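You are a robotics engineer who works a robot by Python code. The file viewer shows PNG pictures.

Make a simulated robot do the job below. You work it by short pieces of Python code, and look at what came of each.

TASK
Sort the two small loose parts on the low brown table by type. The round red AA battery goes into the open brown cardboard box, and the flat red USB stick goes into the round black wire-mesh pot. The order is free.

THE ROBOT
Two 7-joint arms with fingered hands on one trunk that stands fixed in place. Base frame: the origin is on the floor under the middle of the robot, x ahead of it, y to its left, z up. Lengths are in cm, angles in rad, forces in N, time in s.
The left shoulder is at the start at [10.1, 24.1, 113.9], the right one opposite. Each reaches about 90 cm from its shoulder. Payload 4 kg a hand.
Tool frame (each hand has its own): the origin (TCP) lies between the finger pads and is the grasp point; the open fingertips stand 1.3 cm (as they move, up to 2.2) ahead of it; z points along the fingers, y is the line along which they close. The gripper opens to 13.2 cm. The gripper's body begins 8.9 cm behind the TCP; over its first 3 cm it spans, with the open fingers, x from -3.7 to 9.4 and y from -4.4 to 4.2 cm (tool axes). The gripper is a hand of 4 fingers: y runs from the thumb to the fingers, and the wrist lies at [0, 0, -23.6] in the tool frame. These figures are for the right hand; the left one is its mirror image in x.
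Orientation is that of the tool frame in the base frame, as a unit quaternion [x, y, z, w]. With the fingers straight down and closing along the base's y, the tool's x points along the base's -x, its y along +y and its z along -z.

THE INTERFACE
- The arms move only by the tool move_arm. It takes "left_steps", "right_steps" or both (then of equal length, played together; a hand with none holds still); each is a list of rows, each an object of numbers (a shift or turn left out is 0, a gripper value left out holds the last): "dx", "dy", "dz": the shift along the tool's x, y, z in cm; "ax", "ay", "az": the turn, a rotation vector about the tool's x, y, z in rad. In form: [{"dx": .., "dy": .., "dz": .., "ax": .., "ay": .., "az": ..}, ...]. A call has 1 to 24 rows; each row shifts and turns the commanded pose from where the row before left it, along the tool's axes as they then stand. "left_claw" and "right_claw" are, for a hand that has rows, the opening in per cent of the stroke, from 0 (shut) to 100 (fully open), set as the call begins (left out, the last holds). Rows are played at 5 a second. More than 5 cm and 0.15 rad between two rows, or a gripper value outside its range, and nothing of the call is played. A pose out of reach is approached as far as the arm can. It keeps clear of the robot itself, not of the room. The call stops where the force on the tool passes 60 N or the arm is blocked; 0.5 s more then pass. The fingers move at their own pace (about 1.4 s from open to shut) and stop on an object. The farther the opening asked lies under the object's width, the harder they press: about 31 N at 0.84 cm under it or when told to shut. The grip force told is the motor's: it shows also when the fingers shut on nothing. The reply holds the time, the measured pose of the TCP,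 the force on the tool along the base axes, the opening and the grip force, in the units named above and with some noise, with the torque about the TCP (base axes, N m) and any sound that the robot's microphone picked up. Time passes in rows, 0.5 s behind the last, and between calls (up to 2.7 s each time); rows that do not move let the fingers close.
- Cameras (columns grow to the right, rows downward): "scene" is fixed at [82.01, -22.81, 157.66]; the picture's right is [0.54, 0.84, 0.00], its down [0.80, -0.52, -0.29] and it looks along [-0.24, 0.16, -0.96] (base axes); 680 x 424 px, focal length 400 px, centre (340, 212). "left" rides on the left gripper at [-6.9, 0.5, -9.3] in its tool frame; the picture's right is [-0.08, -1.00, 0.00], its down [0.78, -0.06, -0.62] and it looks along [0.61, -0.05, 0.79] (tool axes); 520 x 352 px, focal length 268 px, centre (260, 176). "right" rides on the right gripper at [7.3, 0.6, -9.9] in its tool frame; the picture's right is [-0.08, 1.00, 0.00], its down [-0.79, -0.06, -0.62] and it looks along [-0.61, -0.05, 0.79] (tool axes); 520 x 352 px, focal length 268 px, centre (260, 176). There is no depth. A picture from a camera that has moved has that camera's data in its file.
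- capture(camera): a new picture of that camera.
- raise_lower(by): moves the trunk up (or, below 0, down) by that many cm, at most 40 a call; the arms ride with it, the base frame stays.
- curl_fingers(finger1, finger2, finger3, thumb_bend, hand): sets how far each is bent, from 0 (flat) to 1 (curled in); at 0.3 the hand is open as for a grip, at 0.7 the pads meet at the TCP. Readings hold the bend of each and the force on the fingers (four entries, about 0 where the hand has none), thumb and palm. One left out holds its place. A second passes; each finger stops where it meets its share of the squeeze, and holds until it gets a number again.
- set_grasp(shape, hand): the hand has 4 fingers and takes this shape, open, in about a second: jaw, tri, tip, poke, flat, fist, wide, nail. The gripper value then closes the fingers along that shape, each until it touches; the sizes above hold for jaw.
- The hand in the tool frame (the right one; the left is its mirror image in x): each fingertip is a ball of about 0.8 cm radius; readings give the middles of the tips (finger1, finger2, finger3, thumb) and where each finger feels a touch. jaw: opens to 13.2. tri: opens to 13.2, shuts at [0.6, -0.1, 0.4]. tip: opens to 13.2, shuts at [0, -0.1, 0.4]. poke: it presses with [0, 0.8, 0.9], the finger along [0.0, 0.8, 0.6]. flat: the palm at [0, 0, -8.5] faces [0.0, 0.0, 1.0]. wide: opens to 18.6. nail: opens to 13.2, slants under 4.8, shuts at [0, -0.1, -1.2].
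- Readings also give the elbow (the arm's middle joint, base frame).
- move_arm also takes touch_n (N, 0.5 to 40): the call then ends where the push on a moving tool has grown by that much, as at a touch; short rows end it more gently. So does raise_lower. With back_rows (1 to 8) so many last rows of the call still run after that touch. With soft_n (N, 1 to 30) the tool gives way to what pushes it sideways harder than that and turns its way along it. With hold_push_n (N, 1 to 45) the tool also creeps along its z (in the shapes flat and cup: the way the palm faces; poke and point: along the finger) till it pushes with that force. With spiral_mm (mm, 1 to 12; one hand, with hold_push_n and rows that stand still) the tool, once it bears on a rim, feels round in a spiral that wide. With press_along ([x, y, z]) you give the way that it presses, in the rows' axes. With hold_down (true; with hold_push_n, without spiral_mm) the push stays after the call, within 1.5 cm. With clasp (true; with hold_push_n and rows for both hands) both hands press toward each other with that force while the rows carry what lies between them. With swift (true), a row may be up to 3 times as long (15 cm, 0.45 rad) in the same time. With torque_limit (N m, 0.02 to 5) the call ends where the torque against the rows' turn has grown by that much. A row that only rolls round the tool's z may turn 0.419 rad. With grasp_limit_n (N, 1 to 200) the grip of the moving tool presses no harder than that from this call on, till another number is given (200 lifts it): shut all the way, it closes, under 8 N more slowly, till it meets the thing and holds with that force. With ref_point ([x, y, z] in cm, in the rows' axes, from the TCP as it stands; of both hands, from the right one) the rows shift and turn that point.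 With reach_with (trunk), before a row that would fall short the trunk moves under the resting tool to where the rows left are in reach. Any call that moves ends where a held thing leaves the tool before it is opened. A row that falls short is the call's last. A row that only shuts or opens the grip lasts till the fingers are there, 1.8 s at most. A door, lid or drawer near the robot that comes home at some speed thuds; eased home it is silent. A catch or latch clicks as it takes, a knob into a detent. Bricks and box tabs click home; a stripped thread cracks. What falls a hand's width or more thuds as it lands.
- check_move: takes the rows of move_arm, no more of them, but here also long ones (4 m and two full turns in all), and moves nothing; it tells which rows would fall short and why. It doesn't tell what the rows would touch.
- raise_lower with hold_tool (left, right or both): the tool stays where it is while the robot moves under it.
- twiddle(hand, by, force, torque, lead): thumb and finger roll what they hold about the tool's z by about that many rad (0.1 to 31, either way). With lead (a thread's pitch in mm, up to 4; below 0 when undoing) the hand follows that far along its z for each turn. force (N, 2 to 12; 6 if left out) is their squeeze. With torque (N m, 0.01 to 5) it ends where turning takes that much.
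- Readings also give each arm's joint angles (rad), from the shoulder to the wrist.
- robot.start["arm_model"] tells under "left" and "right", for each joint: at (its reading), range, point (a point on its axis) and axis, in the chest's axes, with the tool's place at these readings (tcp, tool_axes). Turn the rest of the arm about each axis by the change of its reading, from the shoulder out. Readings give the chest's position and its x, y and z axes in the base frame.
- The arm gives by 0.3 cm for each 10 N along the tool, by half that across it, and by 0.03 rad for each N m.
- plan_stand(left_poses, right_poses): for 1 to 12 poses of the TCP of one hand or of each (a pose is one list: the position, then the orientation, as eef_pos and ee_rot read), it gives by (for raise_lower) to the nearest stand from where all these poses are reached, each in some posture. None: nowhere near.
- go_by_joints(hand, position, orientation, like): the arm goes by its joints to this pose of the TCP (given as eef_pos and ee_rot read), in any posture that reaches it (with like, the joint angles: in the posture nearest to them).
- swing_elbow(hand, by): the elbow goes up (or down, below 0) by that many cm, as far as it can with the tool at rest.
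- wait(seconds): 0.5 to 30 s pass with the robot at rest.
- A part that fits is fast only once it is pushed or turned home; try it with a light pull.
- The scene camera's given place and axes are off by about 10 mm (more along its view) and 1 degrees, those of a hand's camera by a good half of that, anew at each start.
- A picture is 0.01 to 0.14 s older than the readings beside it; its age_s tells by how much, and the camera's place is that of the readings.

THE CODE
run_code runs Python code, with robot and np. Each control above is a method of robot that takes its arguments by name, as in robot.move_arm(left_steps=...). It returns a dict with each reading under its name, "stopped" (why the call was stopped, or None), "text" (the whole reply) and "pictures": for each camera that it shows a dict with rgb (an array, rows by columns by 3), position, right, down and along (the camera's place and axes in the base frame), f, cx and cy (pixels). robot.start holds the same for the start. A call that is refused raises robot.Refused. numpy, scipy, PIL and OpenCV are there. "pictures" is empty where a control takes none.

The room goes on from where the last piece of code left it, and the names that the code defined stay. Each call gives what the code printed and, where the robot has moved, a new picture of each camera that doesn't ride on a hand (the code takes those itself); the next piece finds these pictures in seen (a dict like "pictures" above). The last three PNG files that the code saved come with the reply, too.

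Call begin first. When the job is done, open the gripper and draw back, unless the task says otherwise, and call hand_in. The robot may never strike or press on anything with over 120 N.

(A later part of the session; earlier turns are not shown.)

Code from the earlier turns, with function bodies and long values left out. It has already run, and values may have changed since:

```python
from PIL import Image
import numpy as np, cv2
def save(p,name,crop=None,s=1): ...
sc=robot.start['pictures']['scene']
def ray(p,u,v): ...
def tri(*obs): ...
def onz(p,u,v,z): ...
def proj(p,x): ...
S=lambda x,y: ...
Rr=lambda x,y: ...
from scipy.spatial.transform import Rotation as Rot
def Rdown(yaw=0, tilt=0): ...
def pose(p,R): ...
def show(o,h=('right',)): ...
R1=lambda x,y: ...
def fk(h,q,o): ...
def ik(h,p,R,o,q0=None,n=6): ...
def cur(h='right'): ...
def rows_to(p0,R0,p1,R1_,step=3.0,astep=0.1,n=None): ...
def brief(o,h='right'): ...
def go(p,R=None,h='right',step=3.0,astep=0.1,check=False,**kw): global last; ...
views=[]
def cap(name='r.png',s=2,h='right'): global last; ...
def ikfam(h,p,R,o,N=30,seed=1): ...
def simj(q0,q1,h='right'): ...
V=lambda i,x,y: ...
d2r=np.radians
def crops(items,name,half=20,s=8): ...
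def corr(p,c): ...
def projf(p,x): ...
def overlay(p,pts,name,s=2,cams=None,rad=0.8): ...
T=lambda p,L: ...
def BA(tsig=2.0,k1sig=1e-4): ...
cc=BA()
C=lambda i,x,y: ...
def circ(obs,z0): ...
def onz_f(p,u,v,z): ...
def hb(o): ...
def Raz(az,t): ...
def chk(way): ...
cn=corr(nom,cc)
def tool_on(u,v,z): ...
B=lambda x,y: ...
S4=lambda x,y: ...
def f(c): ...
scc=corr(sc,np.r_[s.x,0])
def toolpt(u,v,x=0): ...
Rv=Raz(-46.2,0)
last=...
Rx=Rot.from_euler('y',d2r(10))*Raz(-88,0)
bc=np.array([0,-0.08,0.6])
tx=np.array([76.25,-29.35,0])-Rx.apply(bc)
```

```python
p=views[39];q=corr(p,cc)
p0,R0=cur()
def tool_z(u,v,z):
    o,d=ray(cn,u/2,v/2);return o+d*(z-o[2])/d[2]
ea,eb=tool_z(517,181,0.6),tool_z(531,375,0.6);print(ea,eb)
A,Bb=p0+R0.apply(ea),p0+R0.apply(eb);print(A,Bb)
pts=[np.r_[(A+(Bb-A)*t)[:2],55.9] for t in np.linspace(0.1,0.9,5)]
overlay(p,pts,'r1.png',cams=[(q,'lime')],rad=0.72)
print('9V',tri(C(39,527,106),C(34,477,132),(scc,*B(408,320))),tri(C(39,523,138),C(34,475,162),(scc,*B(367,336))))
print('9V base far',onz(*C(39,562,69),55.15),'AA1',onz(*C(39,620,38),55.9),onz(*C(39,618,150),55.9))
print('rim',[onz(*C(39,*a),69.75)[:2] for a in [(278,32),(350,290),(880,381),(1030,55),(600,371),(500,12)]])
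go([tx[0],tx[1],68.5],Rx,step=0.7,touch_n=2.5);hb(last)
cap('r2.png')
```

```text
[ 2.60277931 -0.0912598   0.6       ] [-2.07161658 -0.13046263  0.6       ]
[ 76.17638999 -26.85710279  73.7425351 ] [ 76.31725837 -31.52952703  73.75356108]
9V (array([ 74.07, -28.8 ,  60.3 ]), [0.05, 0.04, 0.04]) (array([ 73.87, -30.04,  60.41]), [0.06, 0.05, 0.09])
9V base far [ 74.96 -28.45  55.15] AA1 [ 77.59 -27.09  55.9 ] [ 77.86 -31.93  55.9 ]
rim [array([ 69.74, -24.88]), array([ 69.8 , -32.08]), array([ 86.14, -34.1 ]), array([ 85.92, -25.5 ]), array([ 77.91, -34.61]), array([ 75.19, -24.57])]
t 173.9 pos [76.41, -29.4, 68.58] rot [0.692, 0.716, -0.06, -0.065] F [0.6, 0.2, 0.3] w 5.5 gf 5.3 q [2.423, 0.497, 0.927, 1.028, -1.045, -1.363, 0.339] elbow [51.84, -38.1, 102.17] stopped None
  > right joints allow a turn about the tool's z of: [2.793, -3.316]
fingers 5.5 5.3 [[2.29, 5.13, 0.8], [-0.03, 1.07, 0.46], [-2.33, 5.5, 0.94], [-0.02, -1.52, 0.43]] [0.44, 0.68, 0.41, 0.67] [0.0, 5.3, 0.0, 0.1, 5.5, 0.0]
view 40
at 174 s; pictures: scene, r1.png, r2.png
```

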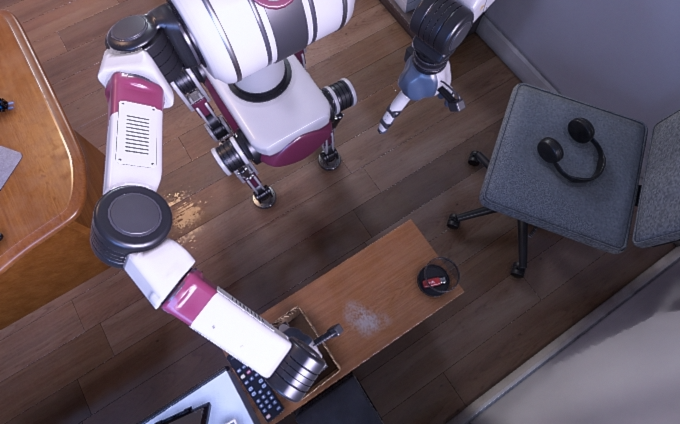

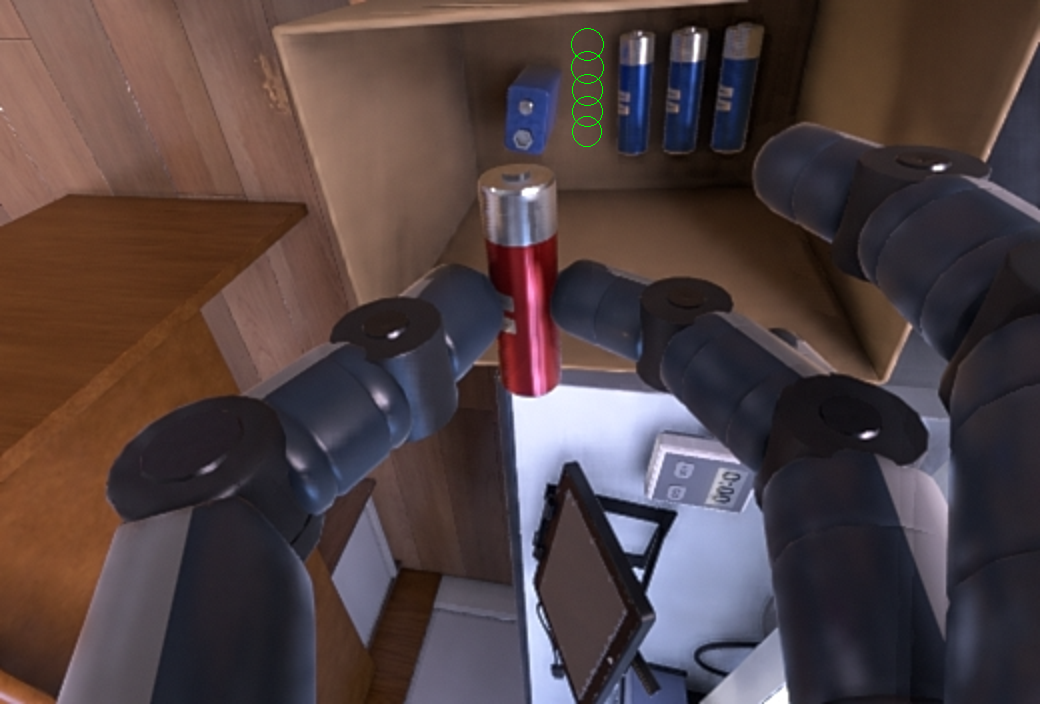

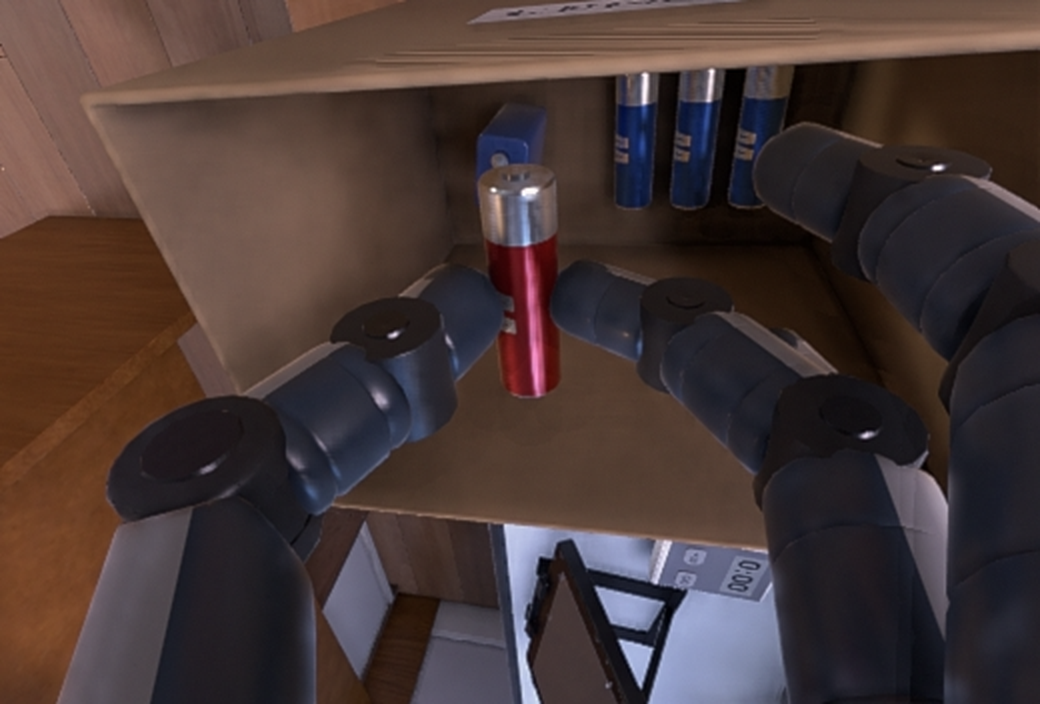

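```python
go([tx[0],tx[1],65],Rx,step=0.6,touch_n=2.5);hb(last)
cap('r1.png')
if not last['stopped']:
    go([tx[0],tx[1],61.9],Rx,step=0.35,touch_n=2.5);hb(last)
    last=robot.wait(seconds=1.0);brief(last);print(last.get('right_mean force'),last.get('right_touch'))
    cap('r2.png')
save(robot.capture(camera='scene')['pictures']['scene'],'s1.png',(245,295,355,410),8)
```

```text
t 175.8 pos [76.43, -29.35, 64.96] rot [0.692, 0.716, -0.059, -0.066] F [0.9, 0.5, 0.0] w 5.5 gf 5.2 q [2.36, 0.475, 0.909, 0.99, -1.042, -1.307, 0.321] elbow [52.32, -37.69, 100.16] stopped None
  > right joints allow a turn about the tool's z of: [2.793, -3.316]
fingers 5.5 5.2 [[2.29, 5.13, 0.8], [-0.03, 1.07, 0.46], [-2.33, 5.5, 0.94], [-0.02, -1.52, 0.43]] [0.44, 0.68, 0.41, 0.67] [0.0, 5.4, 0.0, 0.0, 5.5, 0.0]
view 41
t 178.1 pos [76.65, -29.17, 62.0] rot [0.694, 0.715, -0.058, -0.062] F [0.2, 0.2, -0.3] w 5.5 gf 5.2 q [2.309, 0.454, 0.894, 0.956, -1.042, -1.258, 0.311] elbow [52.42, -36.98, 98.38] stopped None
  > right joints allow a turn about the tool's z of: [2.793, -3.316]
fingers 5.5 5.2 [[2.29, 5.13, 0.8], [-0.03, 1.07, 0.46], [-2.33, 5.5, 0.94], [-0.02, -1.52, 0.43]] [0.44, 0.68, 0.41, 0.67] [0.0, 5.5, 0.1, 0.1, 5.4, 0.0]
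t 179.1 pos [76.65, -29.2, 62.0] rot [0.691, 0.717, -0.063, -0.061] F [0.0, -0.4, 0.8] w 5.5 gf 5.0 q [2.307, 0.45, 0.892, 0.951, -1.044, -1.264, 0.305] elbow [52.63, -36.8, 98.52] stopped None
[0.02, -0.21, -0.17] [None, [-0.01, 0.58, 0.49], None, [0.02, -0.79, 0.47]]
view 42
at 179 s; pictures: scene, r1.png, r2.png, s1.png
```

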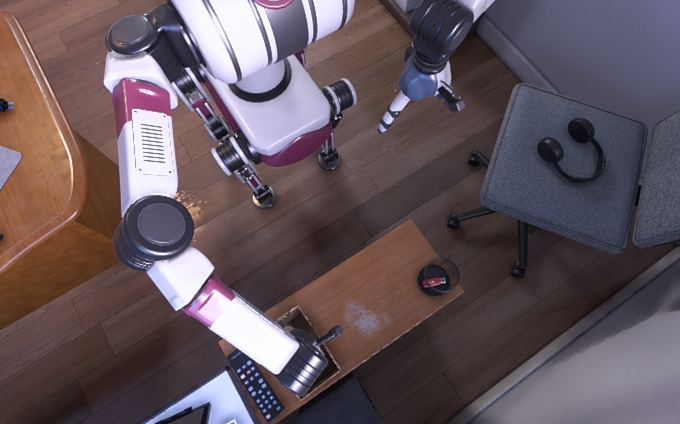

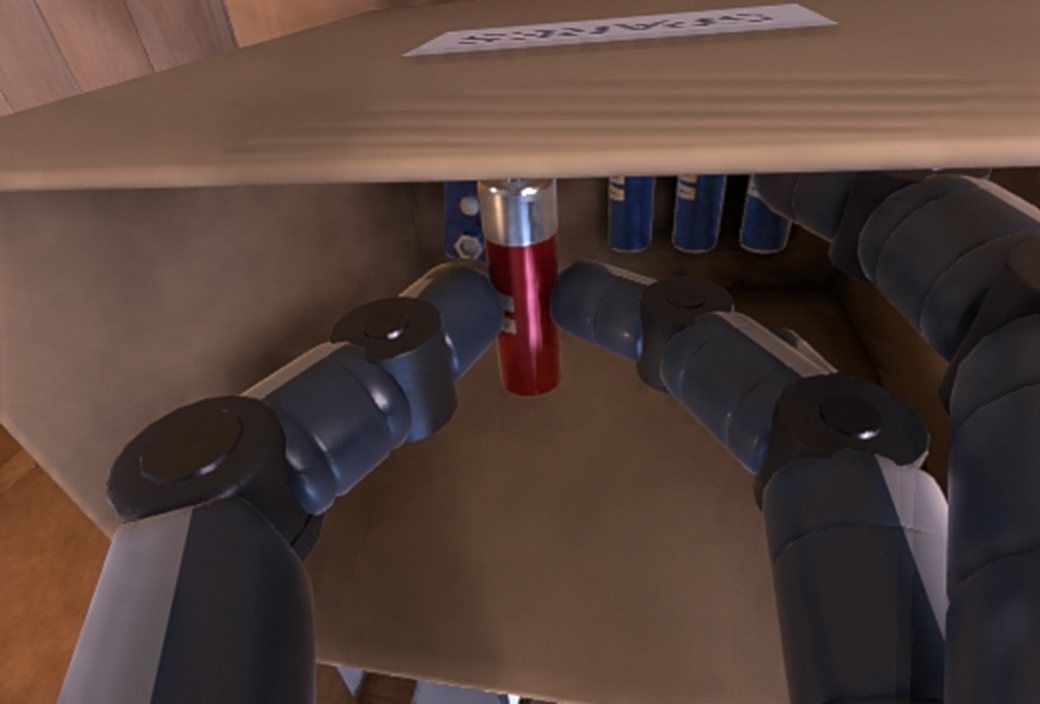

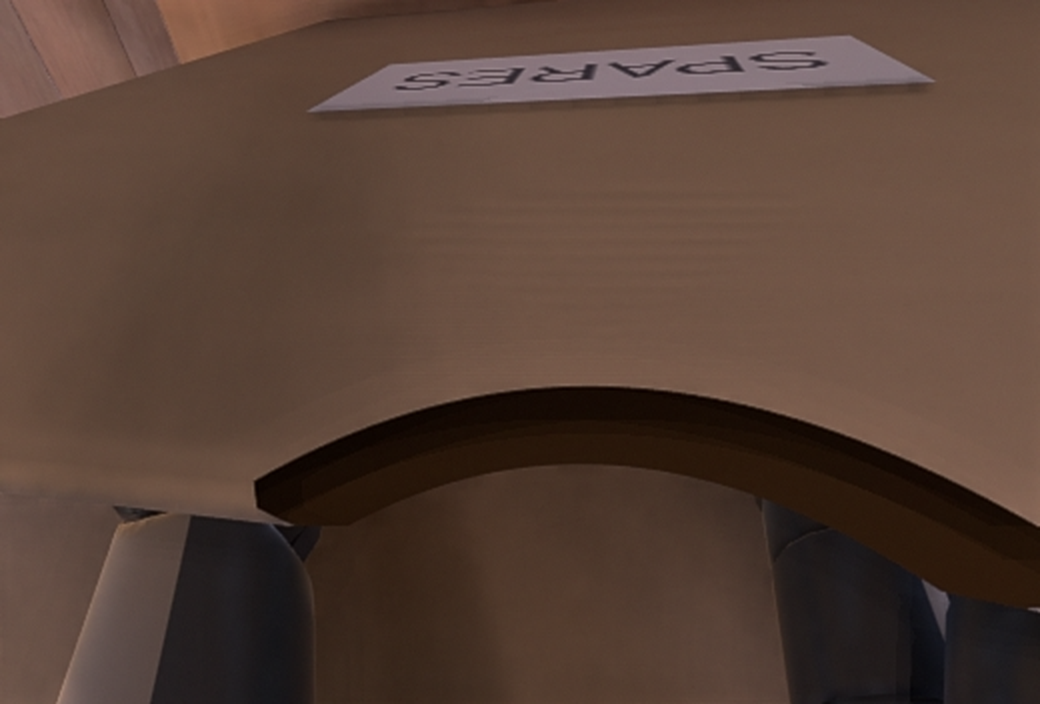

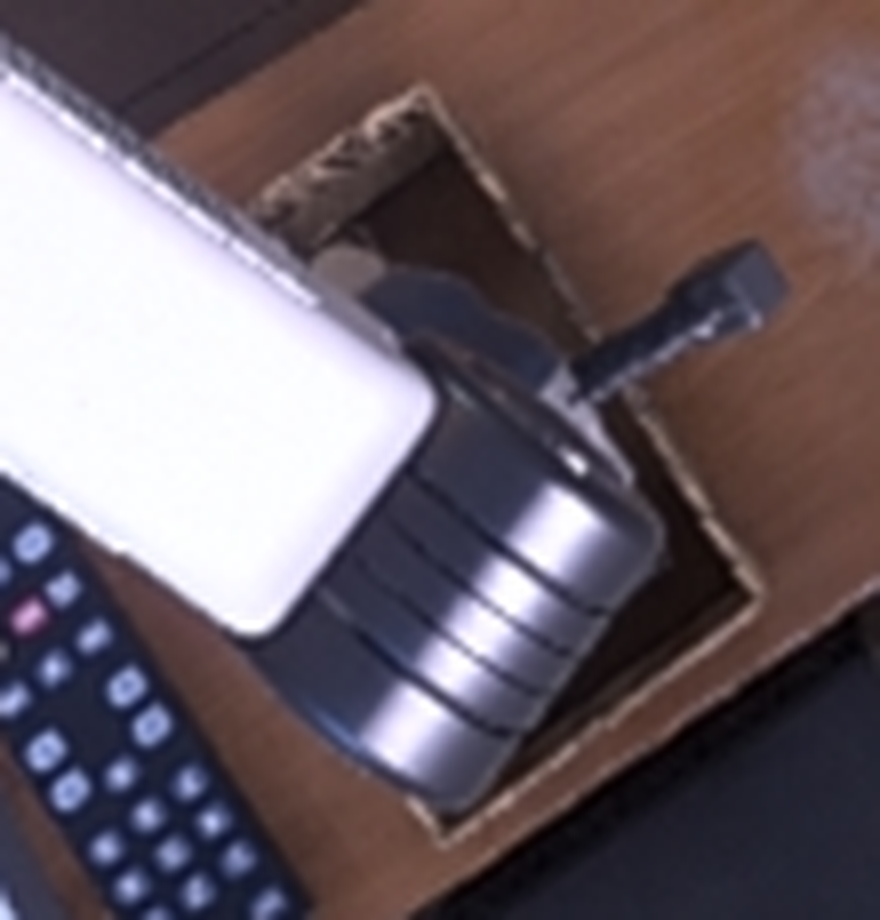

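```python
p0,R0=cur()
go(p0+np.array([-0.12,-0.05,-0.15]),R0,step=0.2,touch_n=2.5)
last=robot.wait(seconds=0.8)
last=robot.curl_fingers(hand='right',finger2=0.635,thumb_bend=0.63);brief(last);hb(last)
last=robot.wait(seconds=1.5);brief(last);hb(last)
if last['right_finger forces'][1]<0.5 and last['right_finger forces'][4]<0.5:
    p0,R0=cur()
    go([p0[0],p0[1],67],R0,step=0.7,touch_n=3)
    cap('r1.png')
    go([p0[0],p0[1],75],R0,step=1.2)
    cap('r2.png')
```

```text
t 179.8 pos [76.35, -29.24, 61.76] rot [0.691, 0.717, -0.063, -0.061] F [0.7, -0.2, -0.3] w 5.5 gf 5.3 q [2.307, 0.452, 0.89, 0.956, -1.044, -1.258, 0.307] elbow [52.65, -37.26, 98.31] stopped None
  > right joints allow a turn about the tool's z of: [2.793, -3.316]
t 181.8 pos [76.36, -29.25, 61.77] rot [0.691, 0.717, -0.063, -0.061] F [0.1, 0.1, -0.1] w 5.99 gf 0.1 q [2.307, 0.452, 0.89, 0.956, -1.044, -1.258, 0.307] elbow [52.65, -37.26, 98.31] stopped None
fingers 5.99 0.1 [[2.29, 4.89, 0.81], [-0.08, 1.76, 0.52], [-2.33, 5.52, 0.77], [0.02, -2.14, 0.35]] [0.44, 0.65, 0.41, 0.63] [0.0, 0.0, 0.1, 0.1, 0.0, 0.0]
t 183.3 pos [76.36, -29.25, 61.77] rot [0.691, 0.717, -0.063, -0.061] F [0.8, 0.4, -0.4] w 5.99 gf 0.1 q [2.307, 0.452, 0.89, 0.956, -1.044, -1.258, 0.307] elbow [52.65, -37.26, 98.31] stopped None
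fingers 5.99 0.1 [[2.29, 4.89, 0.81], [0.0, 1.81, 0.56], [-2.33, 5.52, 0.77], [0.02, -2.14, 0.35]] [0.44, 0.63, 0.41, 0.63] [0.0, 0.0, 0.0, 0.0, 0.0, 0.1]
t 185.7 pos [76.38, -29.22, 67.0] rot [0.691, 0.717, -0.062, -0.061] F [0.2, 0.0, -0.3] w 5.99 gf 0.1 q [2.4, 0.485, 0.908, 1.023, -1.047, -1.33, 0.335] elbow [52.01, -38.04, 101.42] stopped None
  > right joints allow a turn about the tool's z of: [2.793, -3.316]
view 43
t 187.6 pos [76.26, -29.27, 75.07] rot [0.691, 0.717, -0.062, -0.061] F [0.2, -0.6, 0.2] w 5.99 gf 0.1 q [2.539, 0.51, 0.923, 1.066, -1.019, -1.452, 0.351] elbow [51.06, -38.74, 105.68] stopped None
  > right joints allow a turn about the tool's z of: [3.491, -3.316]
view 44
at 188 s; pictures: scene, r1.png, r2.png
```

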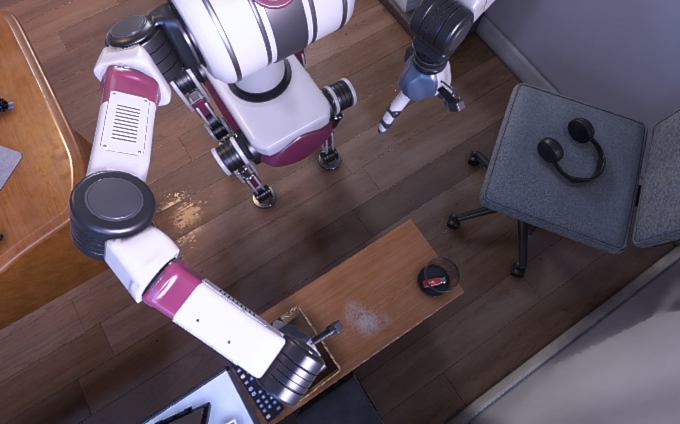

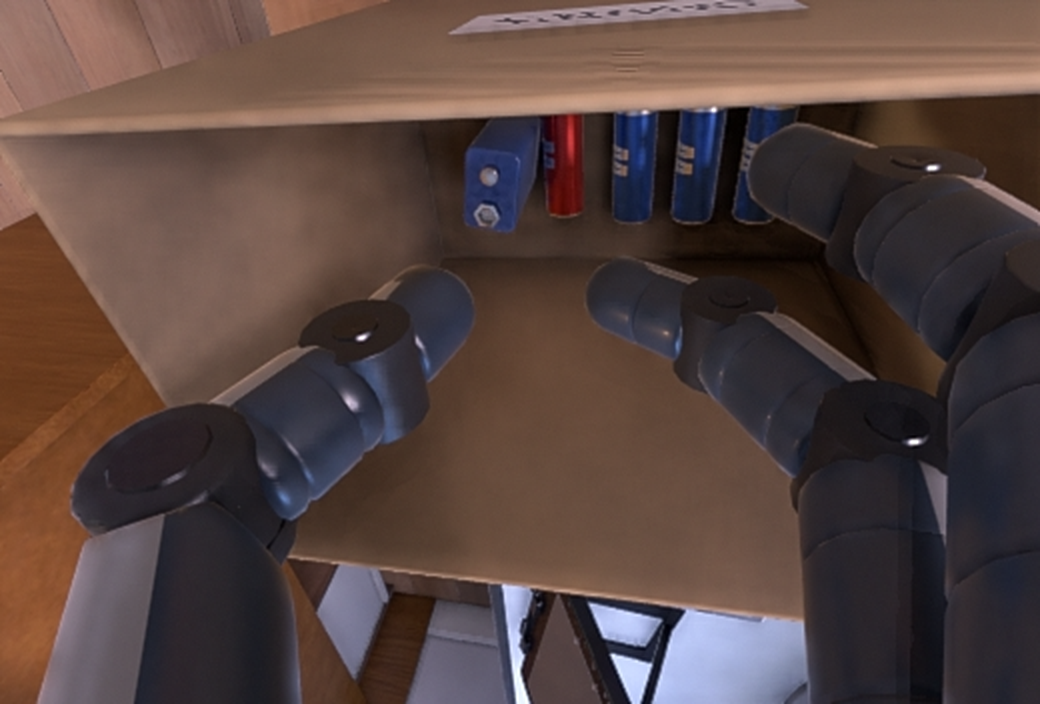

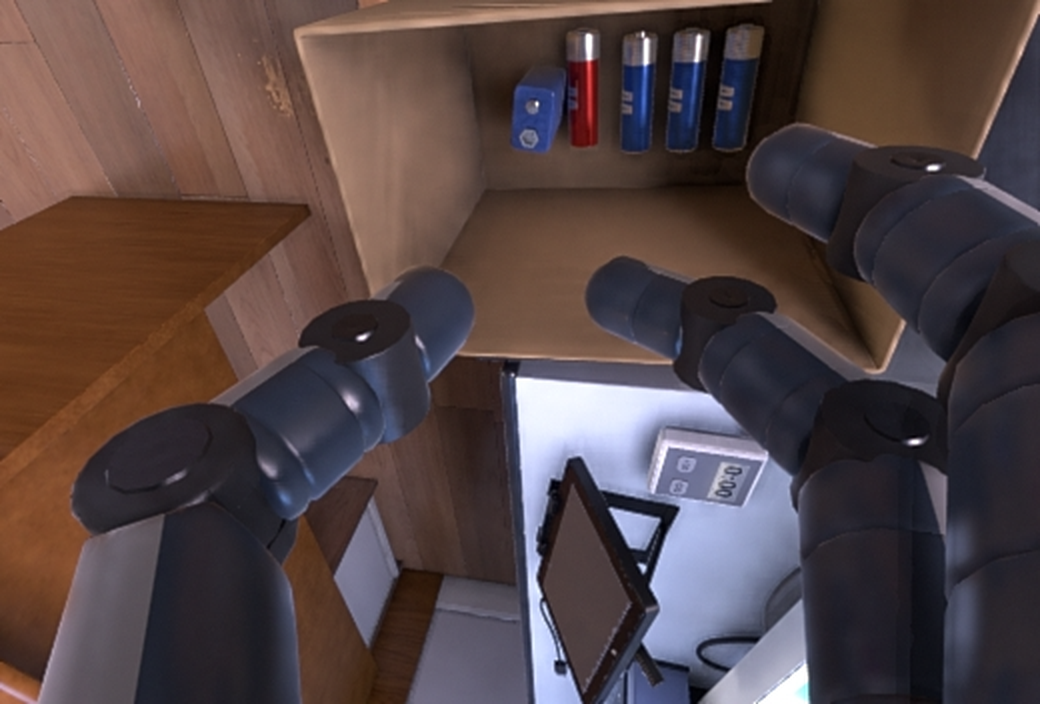

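```python
go([72,-22,78],Raz(-70,0),step=2.5)
go([60,-18,78],Raz(0,0),step=2.5)
last=robot.set_grasp(shape='jaw',hand='right')
last=robot.wait(seconds=2.5);brief(last);hb(last)
fin=robot.capture(camera='scene')['pictures']['scene']
a=Image.fromarray(np.asarray(sc['rgb']).astype(np.uint8)).crop((200,200,480,424)).resize((700,560),Image.LANCZOS)
b=Image.fromarray(np.asarray(fin['rgb']).astype(np.uint8)).crop((200,200,480,424)).resize((700,560),Image.LANCZOS)
W=Image.new('RGB',(1400,560));W.paste(a,(0,0));W.paste(b,(700,0));W.save('cmp.png')
```

```text
t 188.8 pos [72.07, -22.13, 78.02] rot [0.573, 0.82, -0.001, 0.002] F [0.5, 0.1, -0.4] w 5.99 gf 0.1 q [2.691, 0.593, 0.958, 1.543, -1.169, -1.264, 0.419] elbow [48.29, -41.16, 109.91] stopped None
  > right joints allow a turn about the tool's z of: [2.793, -3.491]
t 191.9 pos [60.08, -17.89, 77.87] rot [0.0, 1.0, 0.003, -0.001] F [0.2, -0.6, 0.7] w 5.99 gf 0.0 q [2.77, 0.724, 1.054, 2.035, -1.283, -1.269, -0.405] elbow [45.7, -44.68, 110.0] stopped None
  > right joints allow a turn about the tool's z of: [3.491, -2.618]
t 195.3 pos [60.08, -17.91, 77.87] rot [0.0, 1.0, 0.003, -0.002] F [-0.1, -0.3, -0.6] w 13.21 gf 0.0 q [2.77, 0.724, 1.054, 2.035, -1.281, -1.269, -0.405] elbow [45.7, -44.68, 110.0] stopped None
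jaw 13.21 0.0 [[2.31, 7.31, 0.56], [0.07, 7.4, 0.51], [-2.28, 7.2, 0.57], [0.01, -7.63, 0.36]] [0.3, 0.3, 0.3, 0.25] [0.0, 0.0, 0.0, 0.0, 0.0, 0.0]
at 195 s; pictures: scene, cmp.png
```

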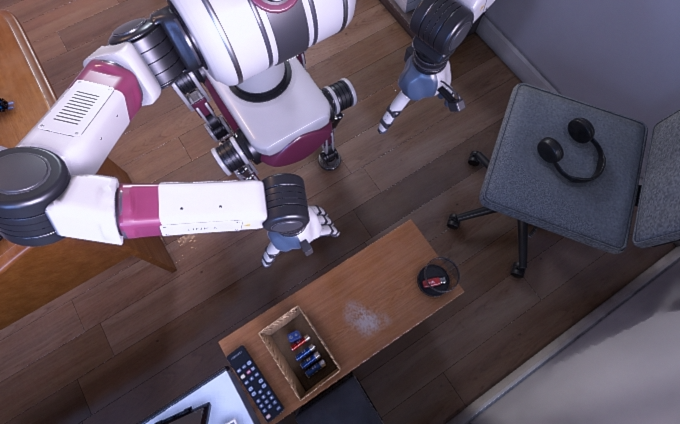

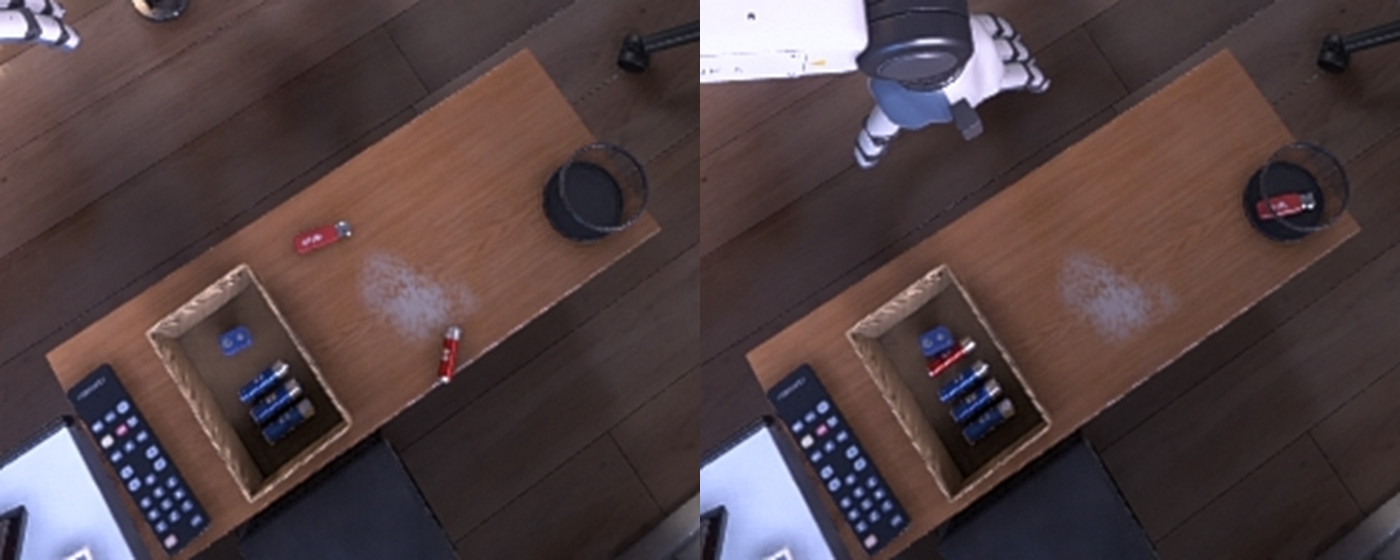

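Request:
hand_in()

```text
Handed in.
```

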